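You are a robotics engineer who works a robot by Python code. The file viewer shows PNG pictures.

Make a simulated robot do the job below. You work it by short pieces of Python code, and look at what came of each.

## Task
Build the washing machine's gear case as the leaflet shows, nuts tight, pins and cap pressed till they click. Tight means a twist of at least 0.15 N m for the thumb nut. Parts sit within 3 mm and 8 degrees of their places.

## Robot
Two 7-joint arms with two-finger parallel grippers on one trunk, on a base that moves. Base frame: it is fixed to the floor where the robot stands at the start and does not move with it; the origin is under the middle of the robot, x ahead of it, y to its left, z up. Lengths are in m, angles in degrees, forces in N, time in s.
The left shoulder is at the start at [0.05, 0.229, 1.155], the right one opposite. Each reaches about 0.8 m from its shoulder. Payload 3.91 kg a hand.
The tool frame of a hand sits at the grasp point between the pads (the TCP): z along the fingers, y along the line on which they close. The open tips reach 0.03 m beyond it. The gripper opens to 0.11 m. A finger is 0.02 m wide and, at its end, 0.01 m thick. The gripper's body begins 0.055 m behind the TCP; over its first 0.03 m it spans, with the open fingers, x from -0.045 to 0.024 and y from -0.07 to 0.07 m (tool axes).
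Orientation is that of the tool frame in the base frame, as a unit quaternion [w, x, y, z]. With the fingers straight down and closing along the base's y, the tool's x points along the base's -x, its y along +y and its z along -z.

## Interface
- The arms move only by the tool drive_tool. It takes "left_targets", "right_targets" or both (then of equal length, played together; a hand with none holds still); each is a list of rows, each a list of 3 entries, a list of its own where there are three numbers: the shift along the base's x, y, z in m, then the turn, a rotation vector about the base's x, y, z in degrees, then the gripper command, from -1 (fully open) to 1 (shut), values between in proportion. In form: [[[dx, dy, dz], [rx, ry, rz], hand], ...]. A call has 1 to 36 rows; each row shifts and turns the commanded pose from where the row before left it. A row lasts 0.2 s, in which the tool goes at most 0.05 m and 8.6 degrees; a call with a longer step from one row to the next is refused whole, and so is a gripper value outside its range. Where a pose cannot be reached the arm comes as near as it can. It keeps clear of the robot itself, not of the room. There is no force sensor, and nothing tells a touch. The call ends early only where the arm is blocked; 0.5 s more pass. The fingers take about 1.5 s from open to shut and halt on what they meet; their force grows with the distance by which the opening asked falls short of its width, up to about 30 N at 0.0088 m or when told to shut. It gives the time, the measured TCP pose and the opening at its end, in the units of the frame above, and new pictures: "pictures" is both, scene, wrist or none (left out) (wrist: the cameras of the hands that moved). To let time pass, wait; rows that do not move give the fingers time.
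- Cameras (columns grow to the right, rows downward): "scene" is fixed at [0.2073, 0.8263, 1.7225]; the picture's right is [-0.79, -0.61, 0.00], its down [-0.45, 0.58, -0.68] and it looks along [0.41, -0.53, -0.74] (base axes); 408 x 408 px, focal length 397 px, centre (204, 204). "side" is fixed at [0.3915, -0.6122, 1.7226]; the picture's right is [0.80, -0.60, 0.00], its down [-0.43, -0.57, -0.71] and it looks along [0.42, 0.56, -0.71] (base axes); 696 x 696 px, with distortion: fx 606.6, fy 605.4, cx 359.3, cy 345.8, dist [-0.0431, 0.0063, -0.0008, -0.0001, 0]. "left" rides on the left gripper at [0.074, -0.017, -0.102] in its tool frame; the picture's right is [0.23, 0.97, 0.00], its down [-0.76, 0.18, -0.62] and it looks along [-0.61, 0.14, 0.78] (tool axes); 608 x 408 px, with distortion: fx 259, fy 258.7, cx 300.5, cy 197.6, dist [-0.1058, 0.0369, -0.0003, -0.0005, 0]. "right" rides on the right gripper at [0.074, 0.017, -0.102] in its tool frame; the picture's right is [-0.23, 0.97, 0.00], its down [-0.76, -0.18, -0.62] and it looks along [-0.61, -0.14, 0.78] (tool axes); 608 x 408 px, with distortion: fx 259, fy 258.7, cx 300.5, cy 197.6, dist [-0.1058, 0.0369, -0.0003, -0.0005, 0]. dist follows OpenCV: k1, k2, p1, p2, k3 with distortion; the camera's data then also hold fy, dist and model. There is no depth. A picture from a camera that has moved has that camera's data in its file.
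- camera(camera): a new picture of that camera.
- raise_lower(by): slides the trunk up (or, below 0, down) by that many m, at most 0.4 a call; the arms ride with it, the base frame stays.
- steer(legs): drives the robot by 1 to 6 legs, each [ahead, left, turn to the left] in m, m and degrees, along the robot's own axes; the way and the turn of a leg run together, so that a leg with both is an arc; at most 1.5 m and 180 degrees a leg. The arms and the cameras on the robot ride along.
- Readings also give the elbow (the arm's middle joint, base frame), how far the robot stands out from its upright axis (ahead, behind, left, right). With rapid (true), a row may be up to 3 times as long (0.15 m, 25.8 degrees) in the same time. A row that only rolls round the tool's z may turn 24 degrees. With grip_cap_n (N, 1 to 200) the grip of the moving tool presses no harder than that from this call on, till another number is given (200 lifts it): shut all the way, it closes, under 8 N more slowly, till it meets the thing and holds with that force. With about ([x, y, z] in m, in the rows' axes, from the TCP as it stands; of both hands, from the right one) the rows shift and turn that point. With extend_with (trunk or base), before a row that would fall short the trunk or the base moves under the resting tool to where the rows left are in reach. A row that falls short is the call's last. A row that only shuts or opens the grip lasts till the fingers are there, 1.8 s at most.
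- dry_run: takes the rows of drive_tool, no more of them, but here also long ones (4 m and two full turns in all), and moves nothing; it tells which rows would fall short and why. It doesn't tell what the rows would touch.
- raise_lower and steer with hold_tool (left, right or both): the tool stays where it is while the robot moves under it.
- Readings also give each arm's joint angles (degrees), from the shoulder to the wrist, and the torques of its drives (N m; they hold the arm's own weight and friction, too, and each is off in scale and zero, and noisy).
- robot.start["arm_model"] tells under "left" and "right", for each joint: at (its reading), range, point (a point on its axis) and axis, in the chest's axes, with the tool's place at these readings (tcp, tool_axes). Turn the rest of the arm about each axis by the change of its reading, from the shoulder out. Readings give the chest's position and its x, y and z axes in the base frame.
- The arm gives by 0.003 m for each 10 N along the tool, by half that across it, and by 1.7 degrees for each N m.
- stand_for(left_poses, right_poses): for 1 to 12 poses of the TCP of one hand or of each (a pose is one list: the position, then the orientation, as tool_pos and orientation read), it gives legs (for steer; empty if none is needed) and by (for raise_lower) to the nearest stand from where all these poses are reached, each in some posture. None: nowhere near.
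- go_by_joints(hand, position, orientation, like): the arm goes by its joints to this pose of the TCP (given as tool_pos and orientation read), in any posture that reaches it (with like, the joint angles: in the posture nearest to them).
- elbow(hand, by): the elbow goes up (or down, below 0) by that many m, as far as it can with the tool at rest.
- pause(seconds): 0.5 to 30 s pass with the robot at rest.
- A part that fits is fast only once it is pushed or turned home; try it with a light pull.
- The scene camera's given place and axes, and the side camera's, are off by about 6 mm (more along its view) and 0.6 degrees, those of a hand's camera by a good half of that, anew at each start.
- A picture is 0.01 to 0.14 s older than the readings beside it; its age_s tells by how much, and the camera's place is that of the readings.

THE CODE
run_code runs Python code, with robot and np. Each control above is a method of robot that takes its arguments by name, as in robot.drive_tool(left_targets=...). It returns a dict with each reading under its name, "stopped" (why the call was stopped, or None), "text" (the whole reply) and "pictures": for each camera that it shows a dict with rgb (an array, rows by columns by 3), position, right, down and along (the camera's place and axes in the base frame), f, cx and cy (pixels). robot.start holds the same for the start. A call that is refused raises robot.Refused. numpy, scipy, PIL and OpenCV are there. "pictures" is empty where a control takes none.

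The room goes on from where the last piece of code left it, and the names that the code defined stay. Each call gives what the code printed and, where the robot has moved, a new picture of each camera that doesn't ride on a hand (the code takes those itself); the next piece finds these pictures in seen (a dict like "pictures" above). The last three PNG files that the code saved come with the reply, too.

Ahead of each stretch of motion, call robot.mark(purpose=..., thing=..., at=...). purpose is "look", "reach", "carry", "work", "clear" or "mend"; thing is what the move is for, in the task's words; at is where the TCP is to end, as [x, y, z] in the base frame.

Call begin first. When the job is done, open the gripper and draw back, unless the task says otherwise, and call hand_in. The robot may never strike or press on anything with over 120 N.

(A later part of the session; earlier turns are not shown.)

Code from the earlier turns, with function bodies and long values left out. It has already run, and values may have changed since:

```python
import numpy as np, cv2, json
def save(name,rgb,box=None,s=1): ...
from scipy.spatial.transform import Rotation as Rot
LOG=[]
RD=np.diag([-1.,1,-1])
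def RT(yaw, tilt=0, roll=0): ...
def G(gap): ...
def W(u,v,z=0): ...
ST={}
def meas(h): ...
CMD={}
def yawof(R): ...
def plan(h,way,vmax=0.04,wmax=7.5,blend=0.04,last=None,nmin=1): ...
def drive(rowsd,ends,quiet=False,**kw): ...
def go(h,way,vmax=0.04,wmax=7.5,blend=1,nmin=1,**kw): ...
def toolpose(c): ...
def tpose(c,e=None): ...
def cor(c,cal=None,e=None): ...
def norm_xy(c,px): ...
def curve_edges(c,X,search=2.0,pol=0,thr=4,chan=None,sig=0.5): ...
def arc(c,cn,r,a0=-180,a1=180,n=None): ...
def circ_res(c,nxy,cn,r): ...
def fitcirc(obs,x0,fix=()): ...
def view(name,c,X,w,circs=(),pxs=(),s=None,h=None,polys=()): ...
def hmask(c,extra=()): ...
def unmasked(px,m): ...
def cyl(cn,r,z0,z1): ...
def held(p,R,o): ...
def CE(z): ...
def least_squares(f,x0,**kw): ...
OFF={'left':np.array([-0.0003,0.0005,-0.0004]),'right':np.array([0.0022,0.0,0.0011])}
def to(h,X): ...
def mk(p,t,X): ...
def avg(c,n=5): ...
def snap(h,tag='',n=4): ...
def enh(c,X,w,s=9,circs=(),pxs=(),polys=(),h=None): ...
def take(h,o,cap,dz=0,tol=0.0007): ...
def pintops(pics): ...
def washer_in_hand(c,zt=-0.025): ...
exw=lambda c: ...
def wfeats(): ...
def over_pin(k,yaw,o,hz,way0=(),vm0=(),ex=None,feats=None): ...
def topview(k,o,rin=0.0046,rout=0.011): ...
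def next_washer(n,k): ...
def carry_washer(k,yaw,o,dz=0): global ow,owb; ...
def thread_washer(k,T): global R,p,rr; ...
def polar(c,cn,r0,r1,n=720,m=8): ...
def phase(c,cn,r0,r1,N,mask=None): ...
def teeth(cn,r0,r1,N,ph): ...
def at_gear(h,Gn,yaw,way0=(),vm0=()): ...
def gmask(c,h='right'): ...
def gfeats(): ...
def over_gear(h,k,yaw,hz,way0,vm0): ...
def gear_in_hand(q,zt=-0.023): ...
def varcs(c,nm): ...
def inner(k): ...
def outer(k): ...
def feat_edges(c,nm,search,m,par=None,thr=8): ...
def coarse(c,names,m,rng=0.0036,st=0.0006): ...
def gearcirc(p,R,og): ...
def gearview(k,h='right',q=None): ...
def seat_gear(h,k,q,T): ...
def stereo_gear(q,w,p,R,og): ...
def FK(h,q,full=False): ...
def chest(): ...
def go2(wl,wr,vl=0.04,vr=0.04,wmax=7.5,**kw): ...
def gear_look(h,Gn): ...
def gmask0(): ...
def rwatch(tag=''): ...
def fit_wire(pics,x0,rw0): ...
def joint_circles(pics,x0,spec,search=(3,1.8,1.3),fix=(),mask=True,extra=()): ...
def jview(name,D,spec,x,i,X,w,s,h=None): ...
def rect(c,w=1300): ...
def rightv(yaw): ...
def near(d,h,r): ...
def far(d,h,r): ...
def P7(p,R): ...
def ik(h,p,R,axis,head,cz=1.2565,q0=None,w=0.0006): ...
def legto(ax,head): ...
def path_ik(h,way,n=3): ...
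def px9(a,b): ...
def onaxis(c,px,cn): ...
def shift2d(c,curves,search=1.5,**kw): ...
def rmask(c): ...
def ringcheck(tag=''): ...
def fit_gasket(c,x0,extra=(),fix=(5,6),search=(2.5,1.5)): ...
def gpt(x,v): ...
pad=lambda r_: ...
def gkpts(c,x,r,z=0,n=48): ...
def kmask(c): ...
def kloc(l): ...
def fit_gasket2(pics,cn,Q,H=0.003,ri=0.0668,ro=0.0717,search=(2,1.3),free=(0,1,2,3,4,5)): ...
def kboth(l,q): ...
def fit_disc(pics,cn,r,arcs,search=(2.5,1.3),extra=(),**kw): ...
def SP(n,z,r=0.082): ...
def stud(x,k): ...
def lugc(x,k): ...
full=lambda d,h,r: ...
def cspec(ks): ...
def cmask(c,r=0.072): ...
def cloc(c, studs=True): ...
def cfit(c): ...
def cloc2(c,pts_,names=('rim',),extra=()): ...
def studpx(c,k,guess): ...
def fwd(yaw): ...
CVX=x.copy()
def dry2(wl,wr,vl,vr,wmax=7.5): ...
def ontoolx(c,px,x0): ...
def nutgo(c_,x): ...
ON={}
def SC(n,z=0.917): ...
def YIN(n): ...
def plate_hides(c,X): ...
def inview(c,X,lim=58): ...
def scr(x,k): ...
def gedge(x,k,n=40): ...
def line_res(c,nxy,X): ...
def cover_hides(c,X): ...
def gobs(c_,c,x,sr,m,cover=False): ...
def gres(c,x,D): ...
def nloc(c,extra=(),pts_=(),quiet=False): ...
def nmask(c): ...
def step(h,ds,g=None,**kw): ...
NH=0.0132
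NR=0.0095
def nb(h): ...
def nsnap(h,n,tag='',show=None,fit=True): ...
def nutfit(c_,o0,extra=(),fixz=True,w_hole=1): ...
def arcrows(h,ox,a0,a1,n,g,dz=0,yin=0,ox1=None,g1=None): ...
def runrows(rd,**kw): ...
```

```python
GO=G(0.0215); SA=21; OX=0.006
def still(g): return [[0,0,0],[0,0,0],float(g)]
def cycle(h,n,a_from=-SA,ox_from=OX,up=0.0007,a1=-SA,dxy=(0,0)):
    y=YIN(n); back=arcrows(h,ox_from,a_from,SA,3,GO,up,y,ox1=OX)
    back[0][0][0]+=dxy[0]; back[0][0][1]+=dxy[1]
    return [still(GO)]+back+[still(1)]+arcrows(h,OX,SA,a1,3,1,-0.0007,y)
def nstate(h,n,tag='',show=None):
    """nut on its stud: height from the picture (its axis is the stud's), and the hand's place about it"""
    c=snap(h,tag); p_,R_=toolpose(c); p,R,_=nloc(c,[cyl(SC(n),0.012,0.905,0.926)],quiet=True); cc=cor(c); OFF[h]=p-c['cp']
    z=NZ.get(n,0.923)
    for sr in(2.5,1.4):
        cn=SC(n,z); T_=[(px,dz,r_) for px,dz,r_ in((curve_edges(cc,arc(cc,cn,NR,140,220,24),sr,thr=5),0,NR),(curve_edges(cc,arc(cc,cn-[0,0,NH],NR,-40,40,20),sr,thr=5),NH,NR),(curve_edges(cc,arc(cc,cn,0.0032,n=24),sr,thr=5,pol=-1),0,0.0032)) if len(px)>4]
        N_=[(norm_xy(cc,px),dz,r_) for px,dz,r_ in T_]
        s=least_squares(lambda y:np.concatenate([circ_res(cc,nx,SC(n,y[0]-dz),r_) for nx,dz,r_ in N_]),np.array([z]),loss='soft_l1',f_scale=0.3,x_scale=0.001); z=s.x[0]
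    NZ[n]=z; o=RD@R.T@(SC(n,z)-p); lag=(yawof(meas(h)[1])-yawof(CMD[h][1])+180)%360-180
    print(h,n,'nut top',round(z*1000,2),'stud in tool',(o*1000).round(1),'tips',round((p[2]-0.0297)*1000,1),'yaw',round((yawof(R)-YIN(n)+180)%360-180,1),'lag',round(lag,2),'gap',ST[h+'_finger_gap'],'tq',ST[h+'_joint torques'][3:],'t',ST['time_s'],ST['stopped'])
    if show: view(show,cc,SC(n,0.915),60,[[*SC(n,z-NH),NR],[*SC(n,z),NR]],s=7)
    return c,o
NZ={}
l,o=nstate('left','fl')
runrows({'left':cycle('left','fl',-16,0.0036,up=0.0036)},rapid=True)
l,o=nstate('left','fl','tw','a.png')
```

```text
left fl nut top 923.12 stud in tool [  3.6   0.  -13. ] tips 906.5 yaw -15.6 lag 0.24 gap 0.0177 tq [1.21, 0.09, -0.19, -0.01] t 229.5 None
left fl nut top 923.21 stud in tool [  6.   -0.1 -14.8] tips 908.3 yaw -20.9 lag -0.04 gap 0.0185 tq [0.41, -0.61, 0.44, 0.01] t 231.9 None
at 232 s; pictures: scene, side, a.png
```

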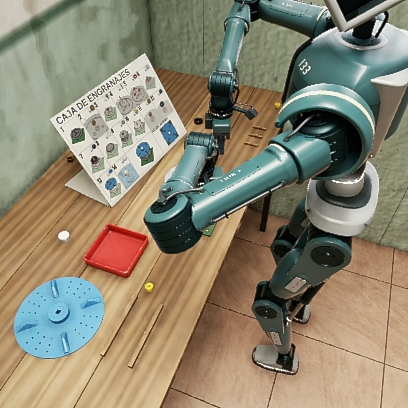

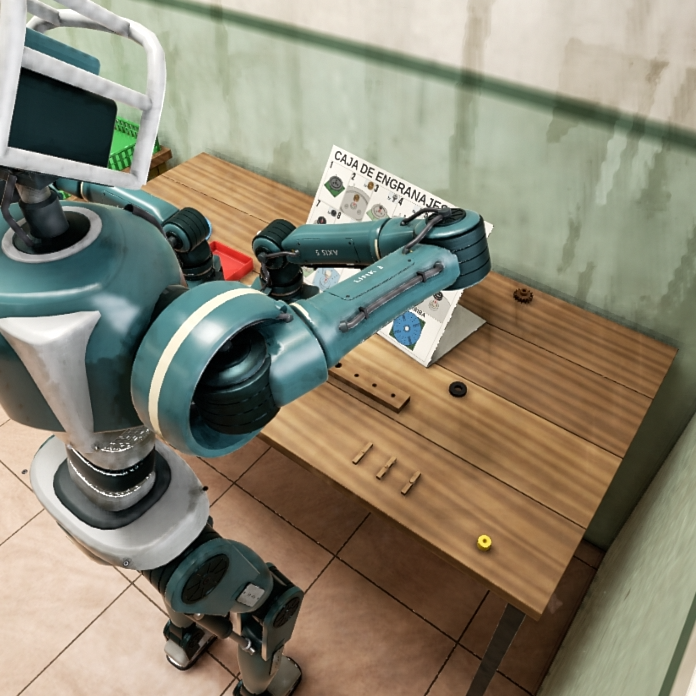

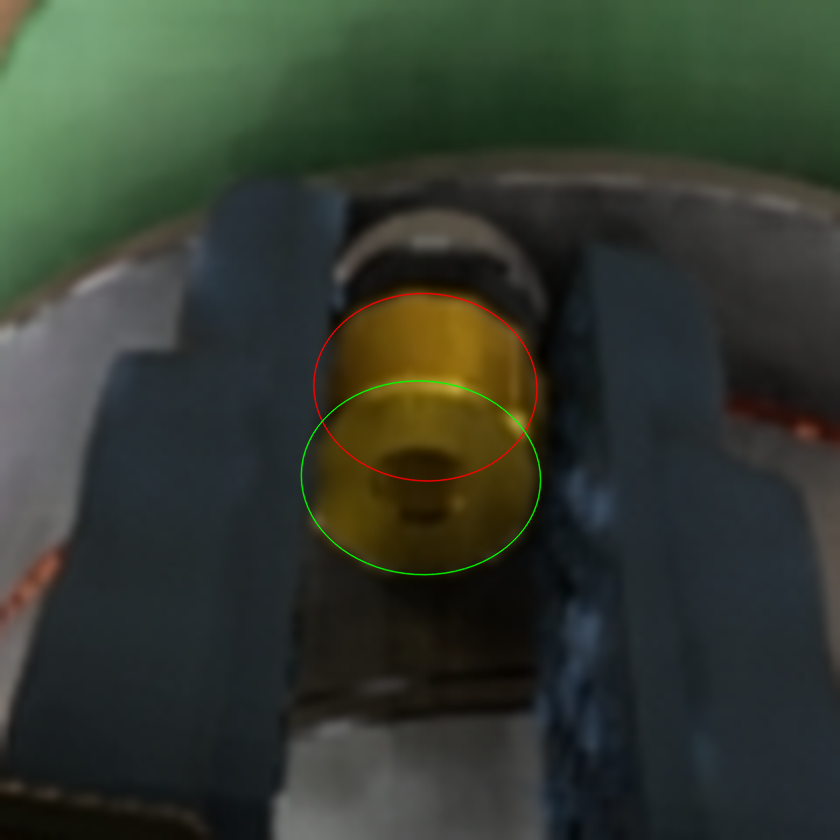

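```python
def corr(h,o):
    d=CMD[h][1]@RD@np.array([o[0]-OX,o[1],0]); return d[:2]
for k in range(4):
    runrows({'left':cycle('left','fl',dxy=corr('left',o))},rapid=True)
    l,o=nstate('left','fl','tw','a.png')
    if abs(ST['left_joint torques'][6])>0.12 or ST['stopped']: break
```

```text
left fl nut top 923.16 stud in tool [  5.9  -0.1 -14.8] tips 908.3 yaw -21.1 lag -0.25 gap 0.0185 tq [0.84, -0.21, 0.46, 0.05] t 234.2 None
left fl nut top 922.92 stud in tool [  6.6  -0.2 -13.8] tips 907.1 yaw -20.8 lag 0.11 gap 0.0185 tq [0.45, -0.55, -0.07, 0.01] t 236.5 None
left fl nut top 922.71 stud in tool [  6.3   0.  -14.4] tips 907.4 yaw -20.9 lag -0.14 gap 0.0182 tq [2.68, 0.59, 0.47, -0.02] t 238.9 None
left fl nut top 922.73 stud in tool [  5.6  -0.1 -15.1] tips 908.1 yaw -21.1 lag -0.25 gap 0.0176 tq [1.13, 0.12, 0.2, 0.02] t 241.4 None
at 241 s; pictures: scene, side, a.png
```

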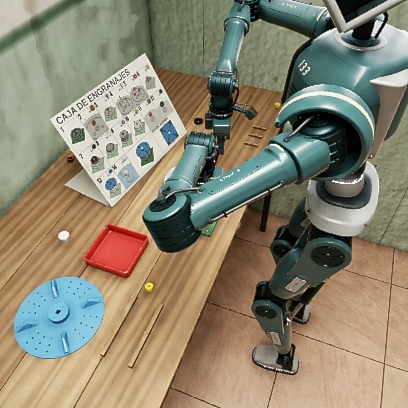

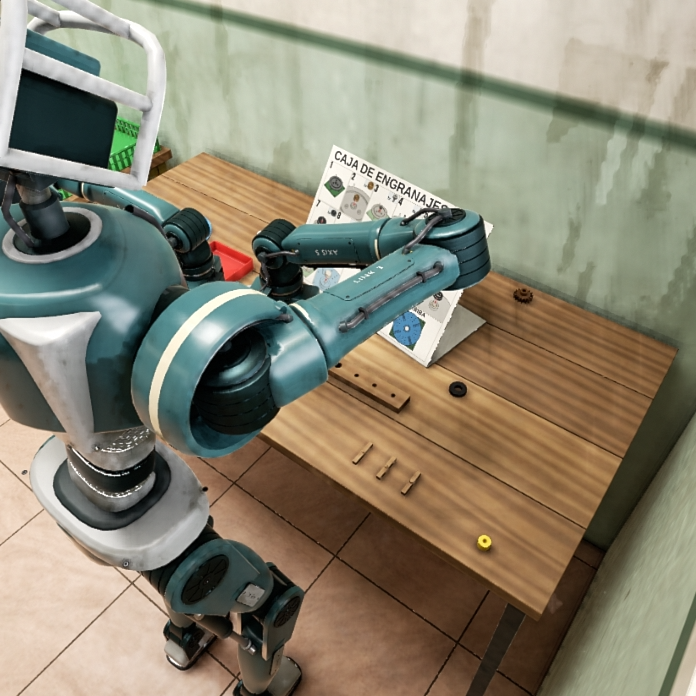

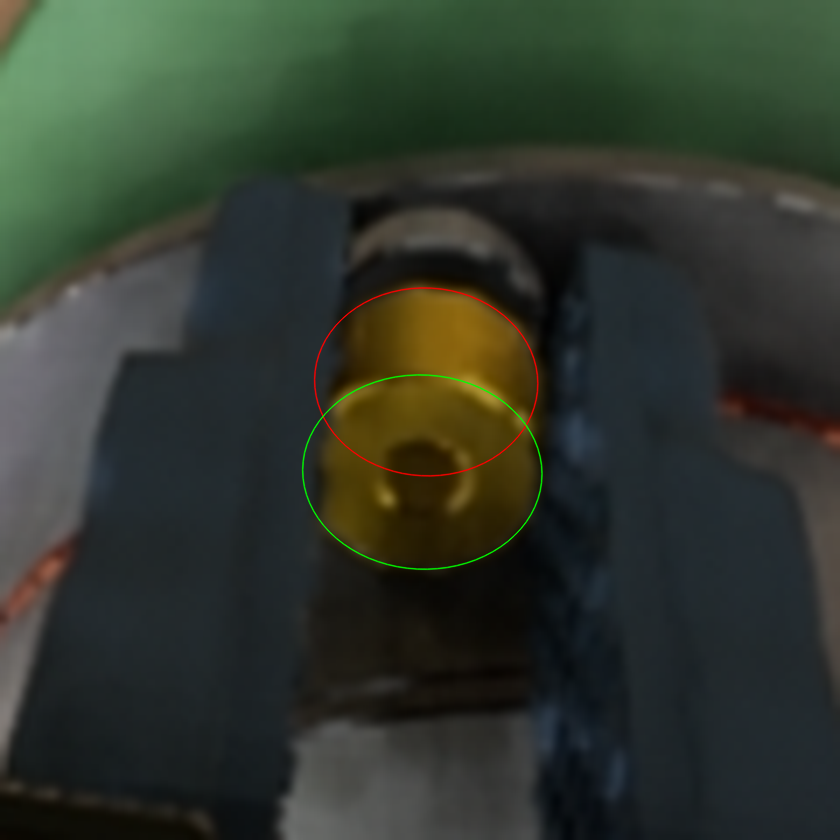

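```python
yb=YIN('br')-360+10; Rb=RT(yb); OFF['right']=np.array([0.0003,0.001,-0.002])
pT=SC('br',0.917+0.008)-0.0025*fwd(YIN('br'))-Rb@RD@nb('right')
way=[(W(0.77,-0.19,0.99),RT(-30),None),(W(0.83,-0.19,0.99),RT(-110),None),(to('right',pT)-0.02*fwd(YIN('br'))+[0,0,0.012],RT(yb+8),None),(to('right',pT),Rb,None)]
vm=[0.03,0.03,0.03,0.01]; rows,e=plan('right',way,vm,15); r=robot.dry_run(right_targets=rows); print(len(rows),r['text'])
if 'short' not in r['text']:
    mk('carry','thumb nut',pT-[0,0,0.02]); go('right',way,vmax=vm,wmax=15,rapid=True)
    q=snap('right','nut_over'); p,R,pxs=nloc(q,nmask(q)); print(nutfit(q,ON['right']),'off',((held(p,R,nb('right'))-SC('br'))*1000).round(2))
    view('a.png',cor(q),SC('br',0.9),130,[[*SC('br'),0.0027],[*SC('br',0.9008),0.0027],[*SC('bl'),0.0027],[*SC('fr'),0.0027],[*held(p,R,ON['right']),NR]],pxs,s=4.5)
```

```text
20 every row is in reach
right t=245.9 pos [0.8234 0.1681 0.9587] uv [ 0.8375 -0.0698] err_mm [-1.3 -0.3 -1.5] rot_err [-0.04 -0.23  0.21] yaw 161.8 gap 0.0177 q [89.1, 3.7, -108.2, 83.5, -89.1, 71.8, 114.6] stop None
  nloc e [-0.1  0.2 -1. ] [ 0.05 -0.1   0.02] pose-cmd [-1.5  0.  -2.3] sig [0.23 0.15 0.25] ['s0:16/0.04', 'b0:40/-0.04', 's2:16/-0.02', 's3:16/0.02', 'b3:40/-0.06']
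(array([ 0.0017,  0.0002, -0.0147]), 0.2, 24, 20) off [ 0.62 -2.17  7.73]
at 246 s; pictures: scene, side, a.png
```

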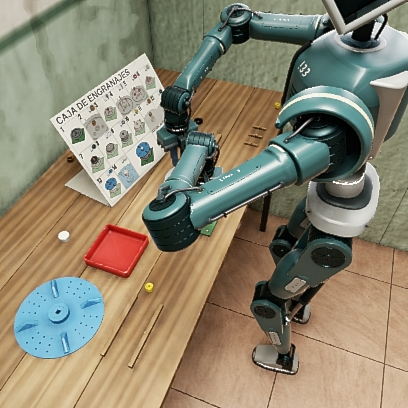

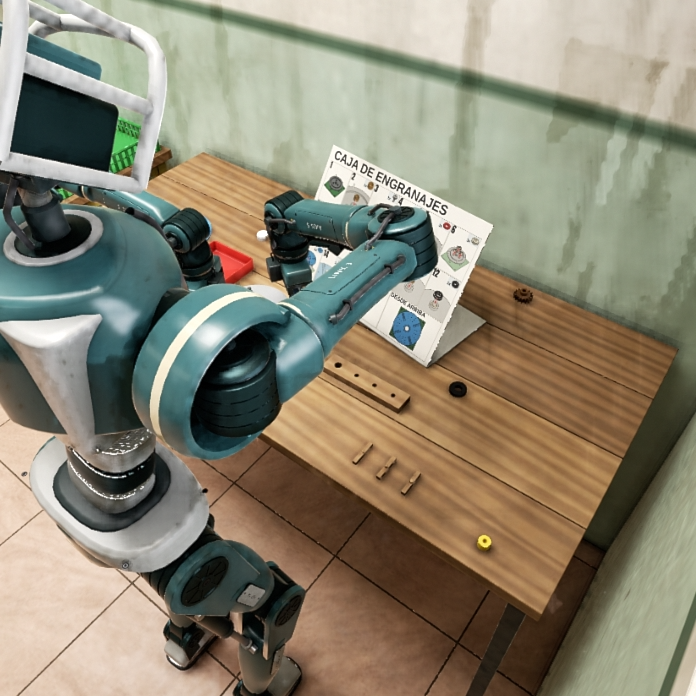

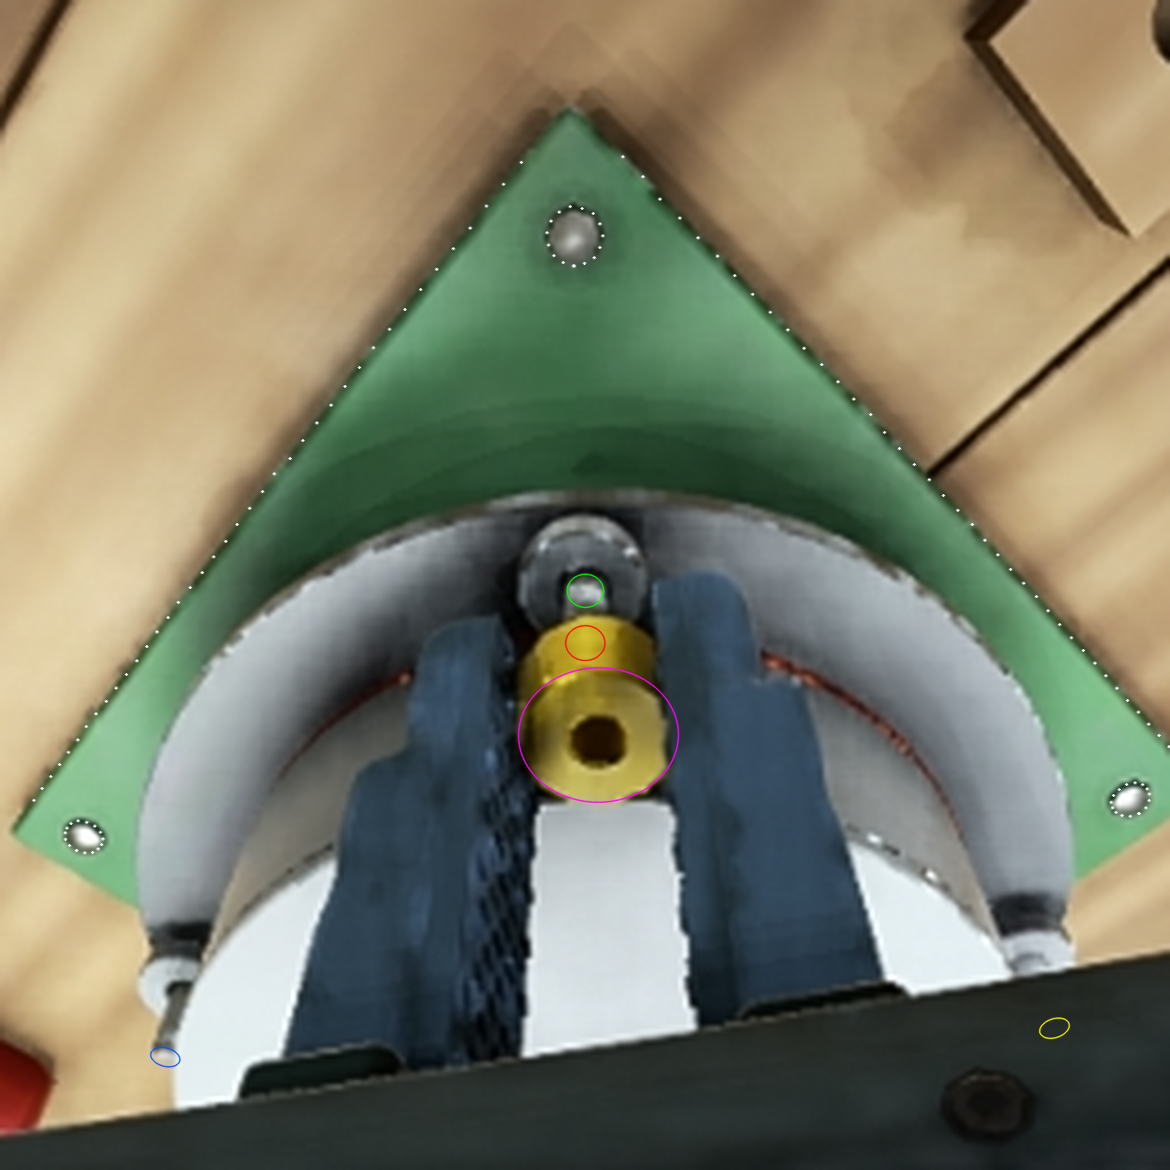

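```python
ON['right']=np.array([0.0015,0.0001,-0.0147])
def nut_on(h,n,c):
    p,R=tpose(c); go(h,[(CMD[h][0]+SC(n,0.9187)-held(p,R,nb(h)),None,None)],vmax=0.004,quiet=True)
    c=nsnap(h,n,'nut_low'); p,R=tpose(c); d=SC(n)-held(p,R,nb(h))
    if np.linalg.norm(d[:2])>0.0022: return c
    step(h,[[d[0],d[1],-0.0004],[0,0,d[2]-0.0004],[0,0,-0.0018]])
    return nsnap(h,n,'nut_on','a.png')
q=nut_on('right','br',q)
```

```text
right nut bottom off stud top [0.65 0.22 2.7 ] pose-cmd [-0.8  0.2 -1.3] yaw 10.4 gap 0.0177 in hand [  1.59  -0.01 -14.7 ] 0.26 tq [14.2, -0.63, 6.06, 0.01, -0.09, -0.07, 0.07] t 246.7
right nut bottom off stud top [ 0.22  0.43 -4.06] pose-cmd [-0.4  0.5 -2.7] yaw 9.9 gap 0.0176 in hand [  1.47   0.07 -14.7 ] 0.21 tq [13.92, -1.54, 6.11, 0.04, -0.02, -0.09, 0.02] t 247.9
at 248 s; pictures: scene, side, a.png
```

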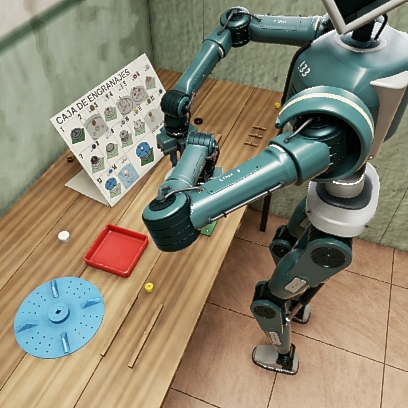

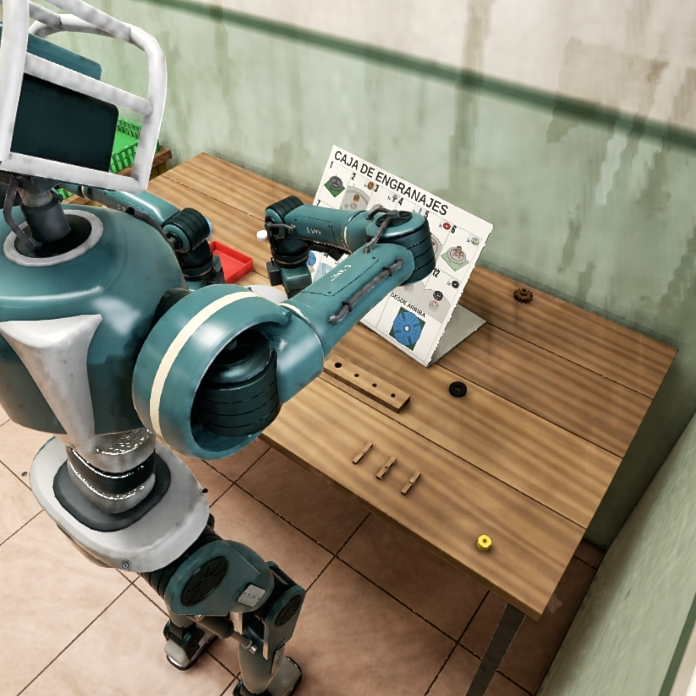

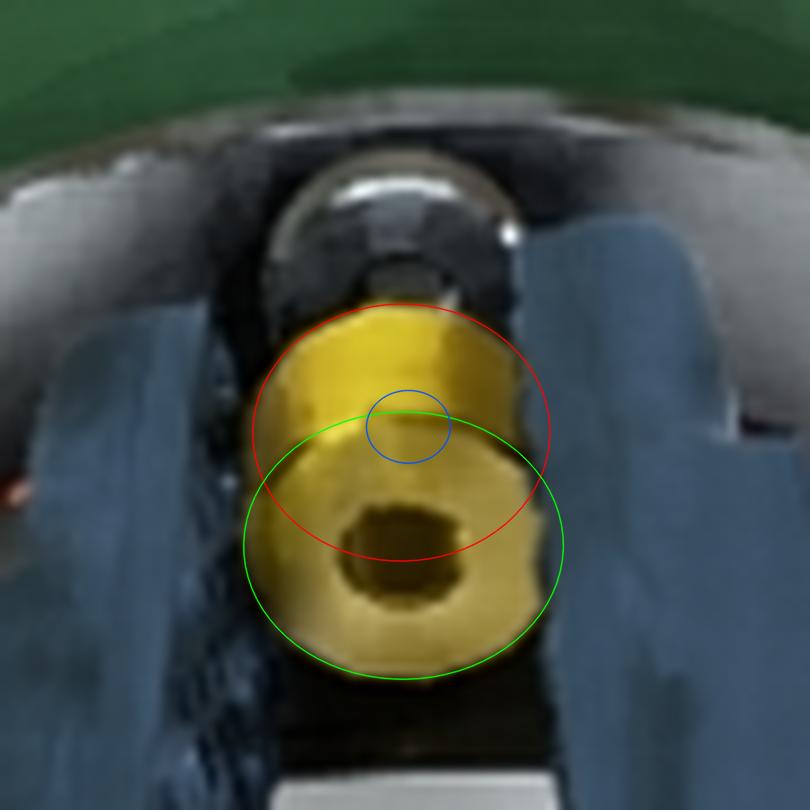

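```python
step('right',[[-0.0001,-0.0003,-0.002],[0,0,-0.003],[0,0,-0.0028],[0,0,-0.0018]])
q=nsnap('right','br','nut_on2')
mk('work','thumb nuts',CMD['right'][0])
runrows({'right':arcrows('right',0.0015,10,-10,3,1,0,YIN('br'))})
q,o2=nstate('right','br','tw','a.png')
```

```text
right nut bottom off stud top [  0.33  -0.13 -11.41] pose-cmd [-0.3  0.4 -0.5] yaw 10.1 gap 0.0176 in hand [  1.42  -0.03 -14.7 ] 0.21 tq [12.74, -1.02, 5.67, -0.19, -0.19, -0.47, -0.01] t 248.9
right br nut top 923.35 stud in tool [  2.    0.1 -15.4] tips 909.1 yaw -9.7 lag 0.12 gap 0.0176 tq [0.49, 0.19, -0.34, 0.1] t 249.9 None
at 250 s; pictures: scene, side, a.png
```

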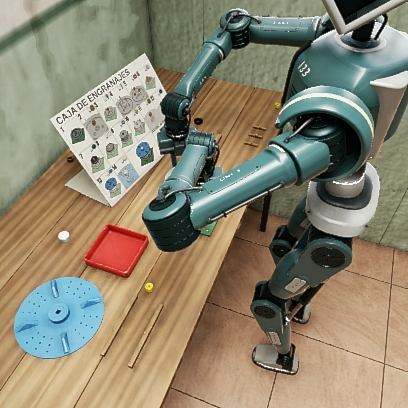

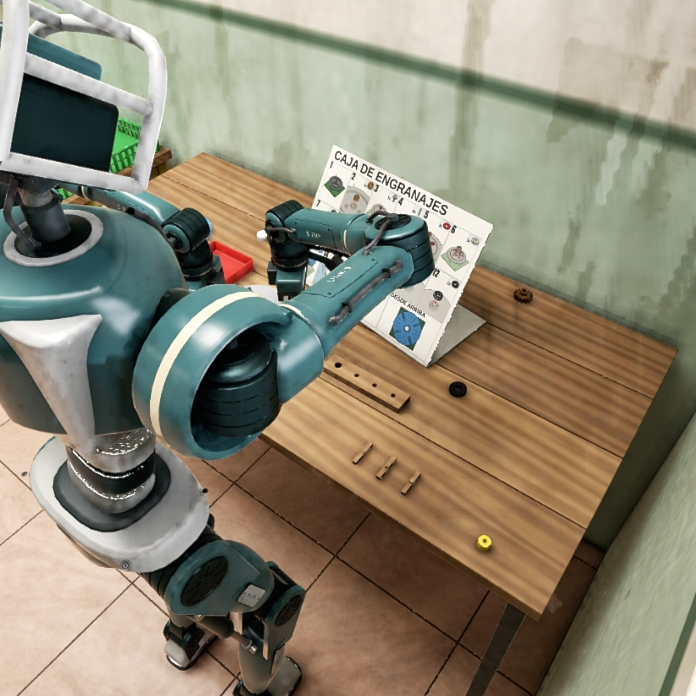

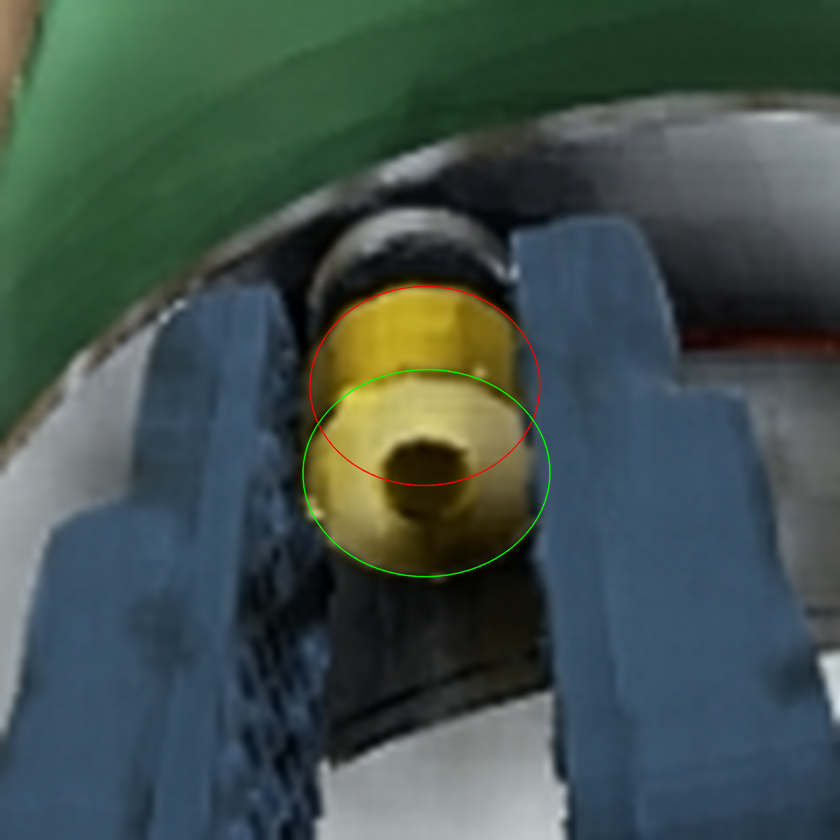

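```python
SA0=SA
def cycle(h,n,a_from=None,ox_from=OX,up=0.0,dxy=(0,0),a1=None):
    a_from=-SA if a_from is None else a_from; a1=-SA if a1 is None else a1
    y=YIN(n); back=arcrows(h,ox_from,a_from,SA,3,GO,up,y,ox1=OX)
    back[0][0][0]+=float(dxy[0]); back[0][0][1]+=float(dxy[1])
    return [still(GO)]+back+[still(1)]+arcrows(h,OX,SA,a1,3,1,0,y)
def cycles(h,n,k,**kw):
    rows=cycle(h,n,**kw)
    for i in range(k-1): rows+=cycle(h,n)
    return rows
NS_={'fl':242,'br':20}
a_=cycles('left','fl',3,dxy=corr('left',o)*0.7); b_=cycles('right','br',3,a_from=-10,ox_from=0.002,up=0.0015)
r=robot.dry_run(left_targets=a_,right_targets=b_); print(r['text'])
if 'short' not in r['text']:
    runrows({'left':a_,'right':b_},rapid=True); NS_['fl']+=126; NS_['br']+=126
    l,o=nstate('left','fl','tw','a.png'); q,o2=nstate('right','br','tw','b.png'); print(NS_)
```

```text
every row is in reach
left fl nut top 922.49 stud in tool [  6.4  -0.  -14.9] tips 907.7 yaw -21.0 lag -0.14 gap 0.0187 tq [1.5, 0.31, 0.49, -0.05] t 256.2 None
right br nut top 923.13 stud in tool [  6.1   0.2 -15.5] tips 908.9 yaw -20.9 lag 0.01 gap 0.0175 tq [0.46, -0.05, 0.03, 0.09] t 256.2 None
{'fl': 368, 'br': 146}
at 256 s; pictures: scene, side, a.png, b.png
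```

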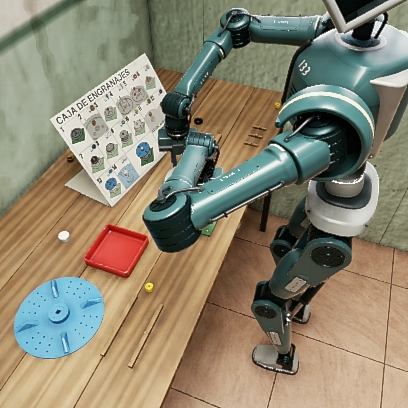

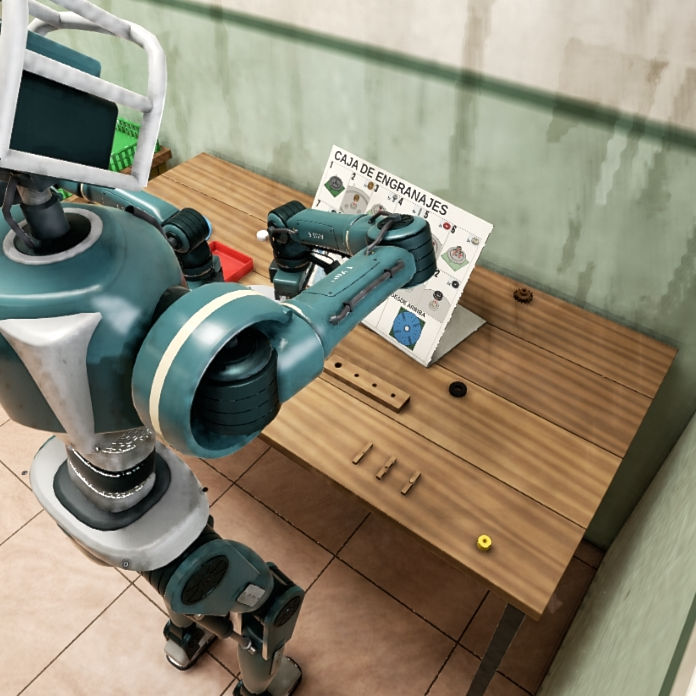

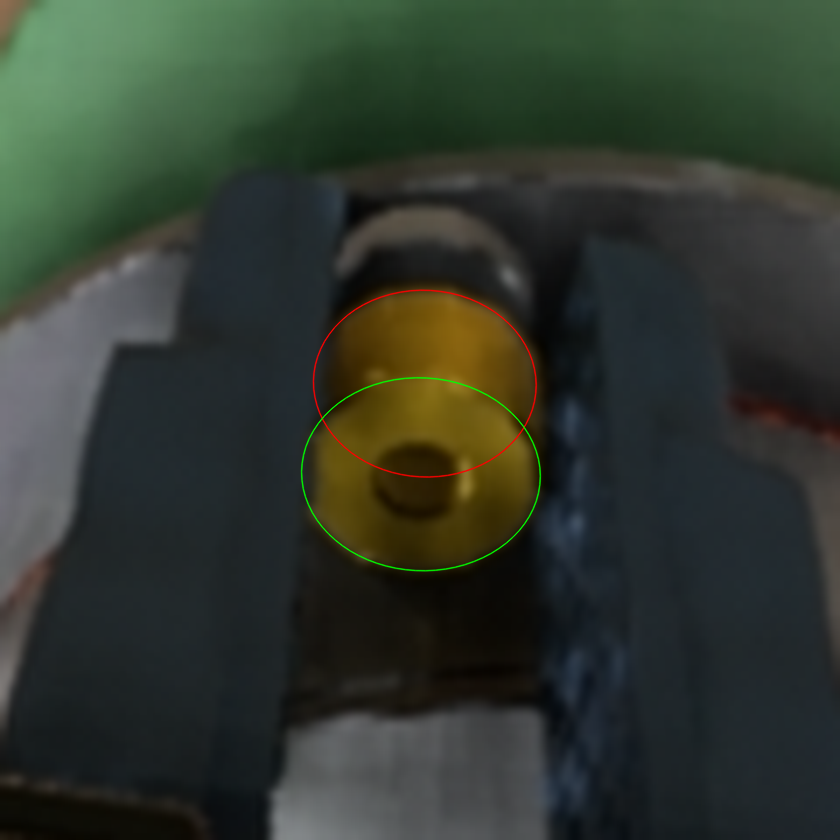

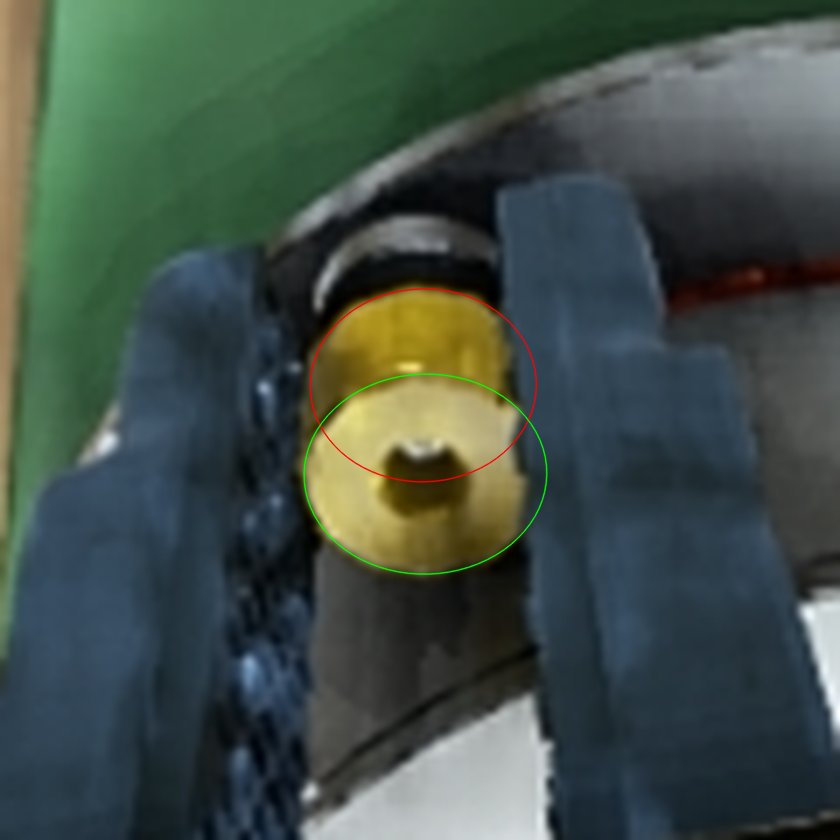

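```python
SA=23; OX=0.0064; GO=G(0.0212)
def cycle(h,n,a_from=None,ox_from=None,up=0.0,dxy=(0,0),a1=None):
    a_from=-SA if a_from is None else a_from; a1=-SA if a1 is None else a1; ox_from=OX if ox_from is None else ox_from
    y=YIN(n); back=arcrows(h,ox_from,a_from,SA,2,GO,up,y,ox1=OX)
    back[0][0][0]+=float(dxy[0]); back[0][0][1]+=float(dxy[1])
    return [still(GO)]+back+[still(1)]+arcrows(h,OX,SA,a1,3,1,0,y)
runrows({'left':cycles('left','fl',4,a_from=-21,ox_from=o[0],up=0.002),'right':cycles('right','br',4,a_from=-21,ox_from=o2[0],up=0.001)},rapid=True)
for n in NS_: NS_[n]+=4*46
l,o=nstate('left','fl','tw','a.png'); q,o2=nstate('right','br','tw','b.png'); print(NS_)
```

```text
left fl nut top 921.98 stud in tool [  5.2   0.1 -16.8] tips 909.0 yaw -22.8 lag 0.06 gap 0.0181 tq [2.31, 0.73, 0.12, -0.17] t 263.1 None
right br nut top 922.92 stud in tool [  6.7  -0.  -17.1] tips 910.4 yaw -22.7 lag 0.11 gap 0.0188 tq [0.92, 0.4, -0.07, 0.12] t 263.1 None
{'fl': 552, 'br': 330}
at 263 s; pictures: scene, side, a.png, b.png
```

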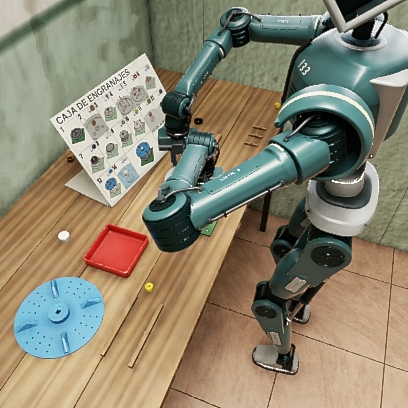

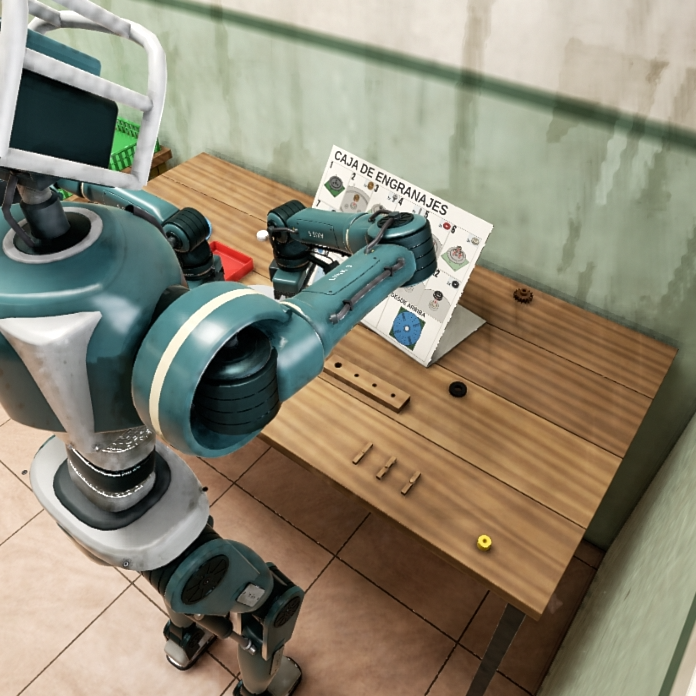

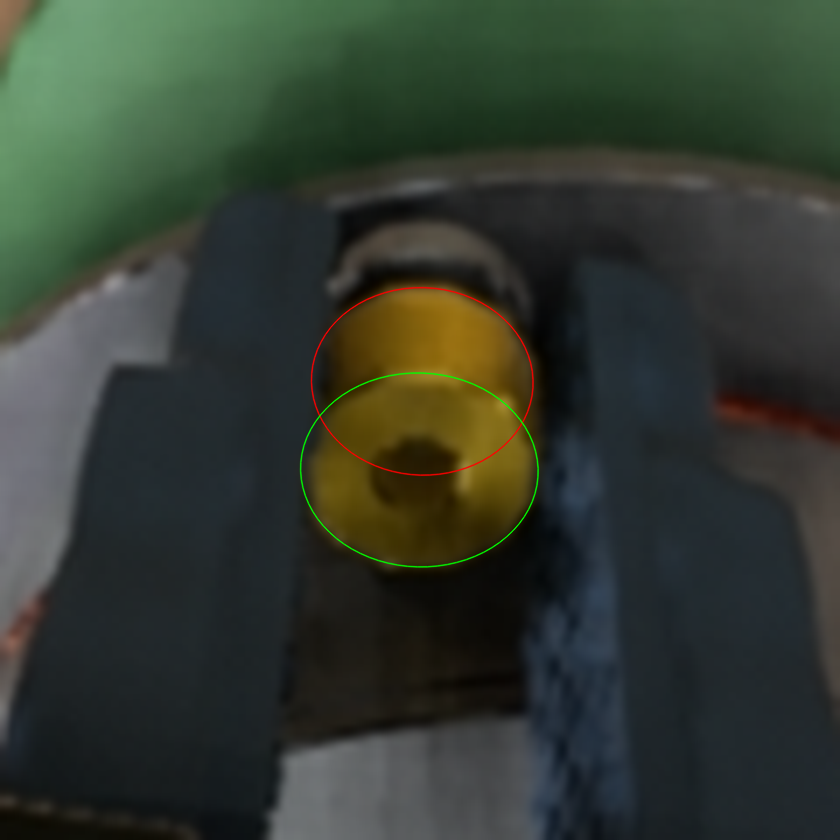

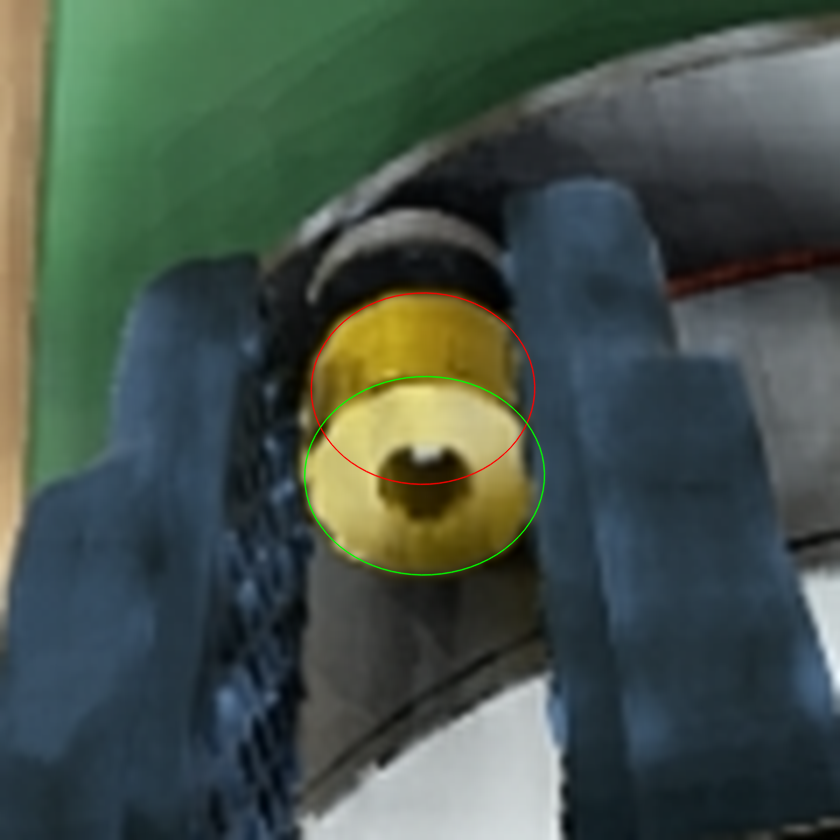

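```python
def lidfit(pics,x0=None):
    x=np.array([CVX[0],CVX[1],0.9394,0.0705]) if x0 is None else x0
    for sr in(3,1.5):
        obs=[]
        for c_ in pics:
            cc=cor(c_); px=unmasked(curve_edges(cc,arc(cc,x[:3],x[3],-70,70),sr,pol=1,thr=10),hmask(c_)); obs.append((cc,px))
        x,e=fitcirc(obs,x,fix=(2,))
    return ((x[:2]-CE(0)[:2])*1000).round(2),round(x[3]*1000,2),round(e,2),[len(o_[1]) for o_ in obs]
tw=[c_ for c_ in LOG if c_.get('tag')=='tw']
print(lidfit(tw[-4:-2])); print(lidfit(tw[-2:]))
save('a.png',np.hstack([enh(cor(c_),SC('fl',0.92),100,s=3.5) for c_ in(tw[-4],tw[-2])]))
```

```text
(array([-0.87,  0.14]), np.float64(71.95), 0.42, [33, 53])
(array([ 0.44, -0.5 ]), np.float64(71.71), 0.53, [41, 42])
at 263 s; pictures: a.png
```

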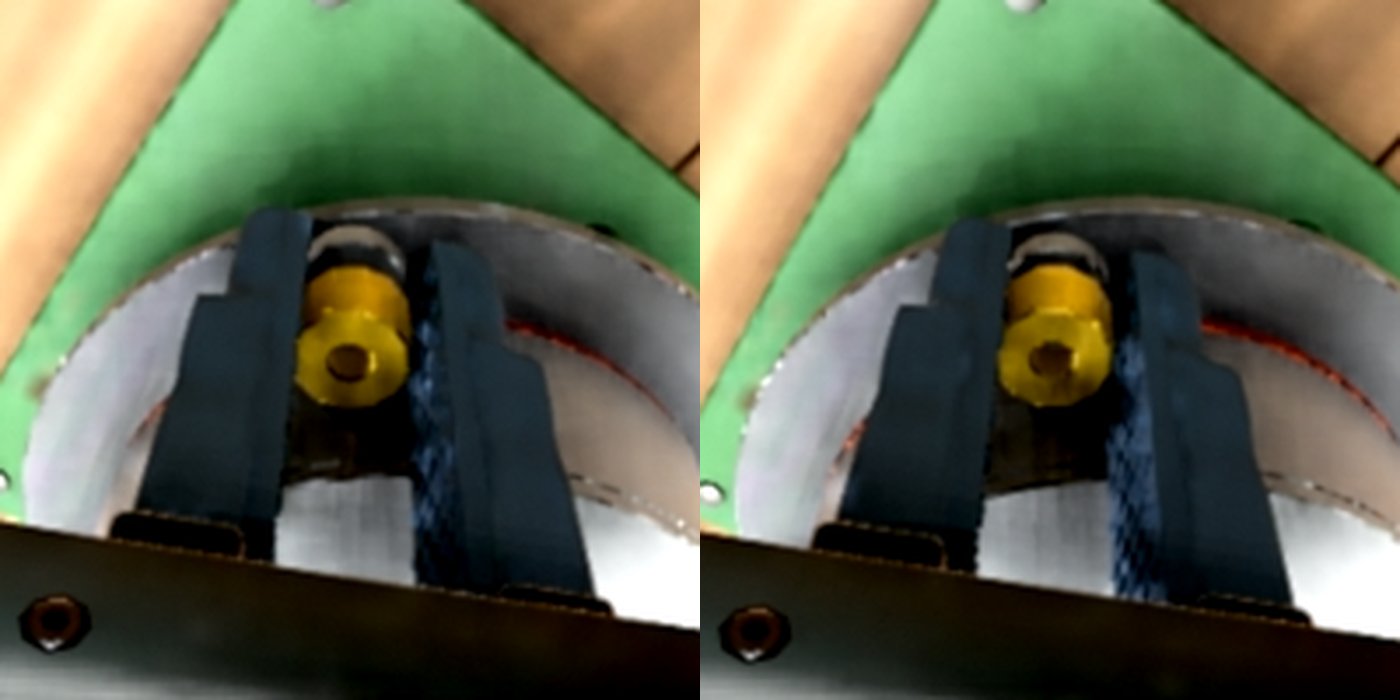

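```python
SA=20; OX=0.0066
def cycle(h,n,a_from=None,ox_from=None,up=0.0,dxy=(0,0),a1=None):
    a_from=-SA if a_from is None else a_from; a1=-SA if a1 is None else a1; ox_from=OX if ox_from is None else ox_from
    y=YIN(n); back=arcrows(h,ox_from,a_from,SA,2,GO,up,y,ox1=OX)
    back[0][0][0]+=float(dxy[0]); back[0][0][1]+=float(dxy[1])
    return [still(GO)]+back+[still(1)]+arcrows(h,OX,SA,a1,2,1,0,y)
runrows({'left':cycles('left','fl',4,a_from=-23,ox_from=0.0054,up=0.0006),'right':cycles('right','br',4,a_from=-23,ox_from=0.0065,up=0)},rapid=True)
for n in NS_: NS_[n]+=4*40
l,o=nstate('left','fl','tw','a.png'); q,o2=nstate('right','br','tw','b.png'); print(NS_,lidfit([l,q]))
```

```text
left fl nut top 921.72 stud in tool [  7.3   0.  -18.5] tips 910.6 yaw -20.1 lag -0.37 gap 0.0187 tq [1.26, -0.37, -0.5, 0.01] t 269.5 None
right br nut top 922.61 stud in tool [  5.7   0.  -17.5] tips 910.4 yaw -20.0 lag -0.12 gap 0.0175 tq [0.61, 0.09, -0.09, 0.02] t 269.5 None
{'fl': 712, 'br': 490} (array([-0.04, -0.63]), np.float64(71.73), 0.49, [31, 52])
at 269 s; pictures: scene, side, a.png, b.png
```

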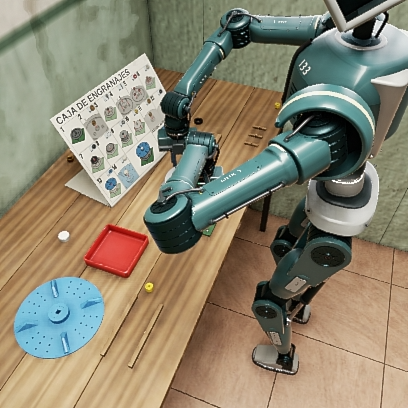

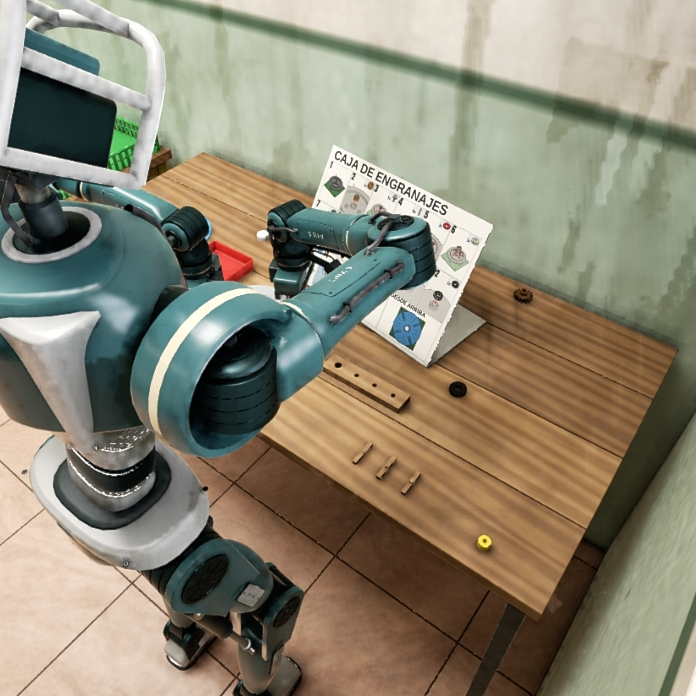

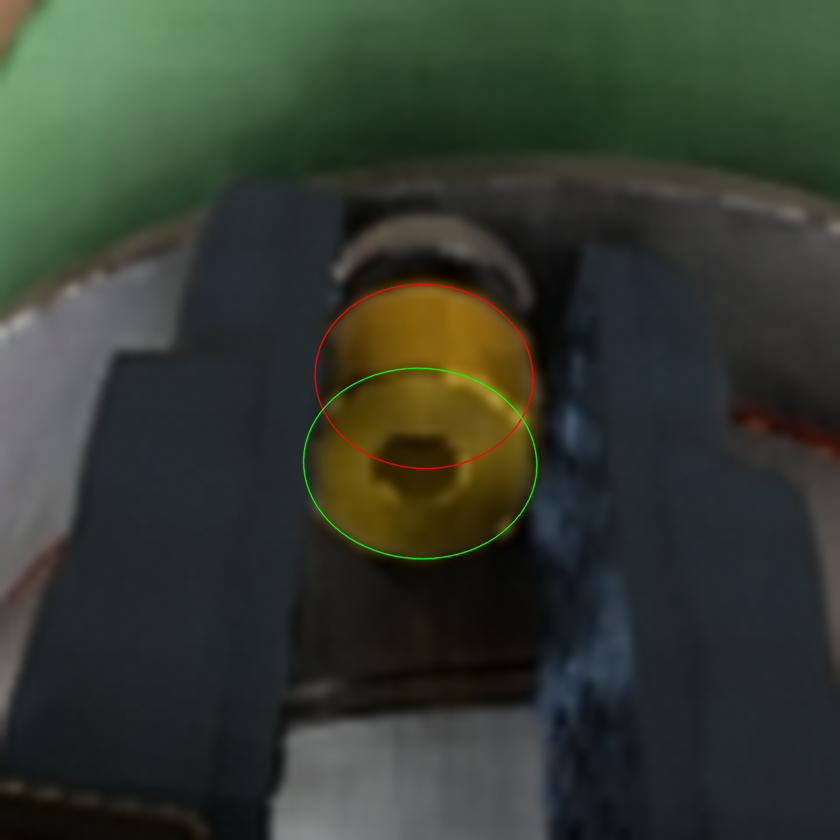

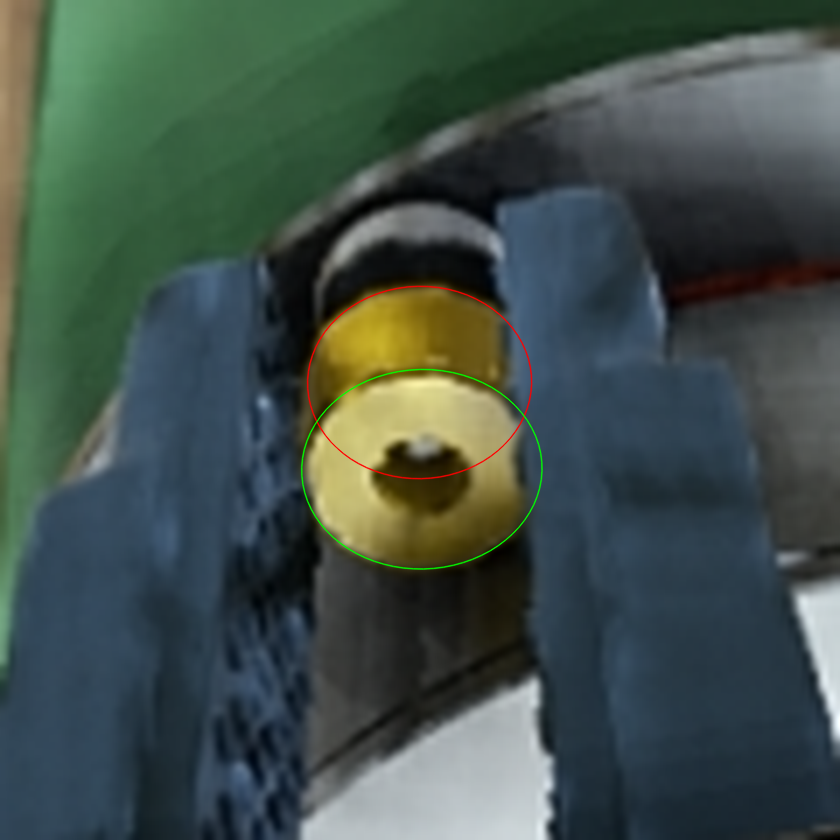

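```python
def tq7(h): return (ST[h+'_joint torques'][6]-0.04)*(-1 if h=='left' else 1)
def adj(h,o,tips):
    d=CMD[h][1]@RD@np.array([(o[0]-OX)*0.4,0,0]); return dict(dxy=d[:2],up=float(np.clip((0.9095-tips)*0.4,-0.001,0.001)))
def tipz(c): return tpose(c)[0][2]-0.0297
for it in range(4):
    runrows({'left':cycles('left','fl',5,**adj('left',o,tipz(l))),'right':cycles('right','br',5,**adj('right',o2,tipz(q)))},rapid=True)
    for n in NS_: NS_[n]+=5*40
    l,o=nstate('left','fl','tw','a.png'); q,o2=nstate('right','br','tw','b.png'); print(NS_,lidfit([l,q]))
    if ST['stopped'] or tq7('left')>0.15 or tq7('right')>0.15 or min(NZ.values())<0.9203: break
```

```text
left fl nut top 921.42 stud in tool [  5.2  -0.  -19.4] tips 911.1 yaw -19.6 lag 0.39 gap 0.0184 tq [2.11, 0.28, -0.29, -0.05] t 277.6 None
right br nut top 922.09 stud in tool [  7.9   0.1 -16.8] tips 909.2 yaw -19.9 lag 0.14 gap 0.0182 tq [1.37, 0.38, -0.53, 0.05] t 277.6 None
{'fl': 912, 'br': 690} (array([-0.55, -0.69]), np.float64(71.94), 0.42, [36, 50])
left fl nut top 920.94 stud in tool [  8.5   0.1 -18. ] tips 909.3 yaw -19.3 lag 0.5 gap 0.0176 tq [1.68, -0.26, -0.64, 0.0] t 285.6 None
right br nut top 921.81 stud in tool [  7.5  -0.  -18.9] tips 911.0 yaw -19.5 lag 0.5 gap 0.0174 tq [0.55, 0.3, -0.4, 0.09] t 285.6 None
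{'fl': 1112, 'br': 890} (array([-0.46, -0.57]), np.float64(71.89), 0.43, [27, 54])
left fl nut top 920.49 stud in tool [  5.5  -0.  -19.3] tips 910.1 yaw -20.0 lag -0.12 gap 0.0185 tq [0.87, -0.21, -0.11, 0.01] t 293.3 None
right br nut top 921.34 stud in tool [  5.3   0.1 -17. ] tips 908.7 yaw -20.1 lag -0.27 gap 0.0184 tq [1.04, 0.23, 0.09, 0.02] t 293.3 None
{'fl': 1312, 'br': 1090} (array([-0.94, -0.64]), np.float64(71.97), 0.43, [35, 55])
left fl nut top 920.22 stud in tool [  6.7   0.  -18.7] tips 909.3 yaw -19.7 lag 0.14 gap 0.0183 tq [1.94, -0.17, 0.06, 0.04] t 301.8 None
right br nut top 920.99 stud in tool [  6.8  -0.1 -18.7] tips 910.1 yaw -19.7 lag -0.01 gap 0.0176 tq [0.28, 0.09, 0.02, 0.04] t 301.8 None
{'fl': 1512, 'br': 1290} (array([-0.81, -0.44]), np.float64(71.56), 0.54, [29, 52])
at 302 s; pictures: scene, side, a.png, b.png
```

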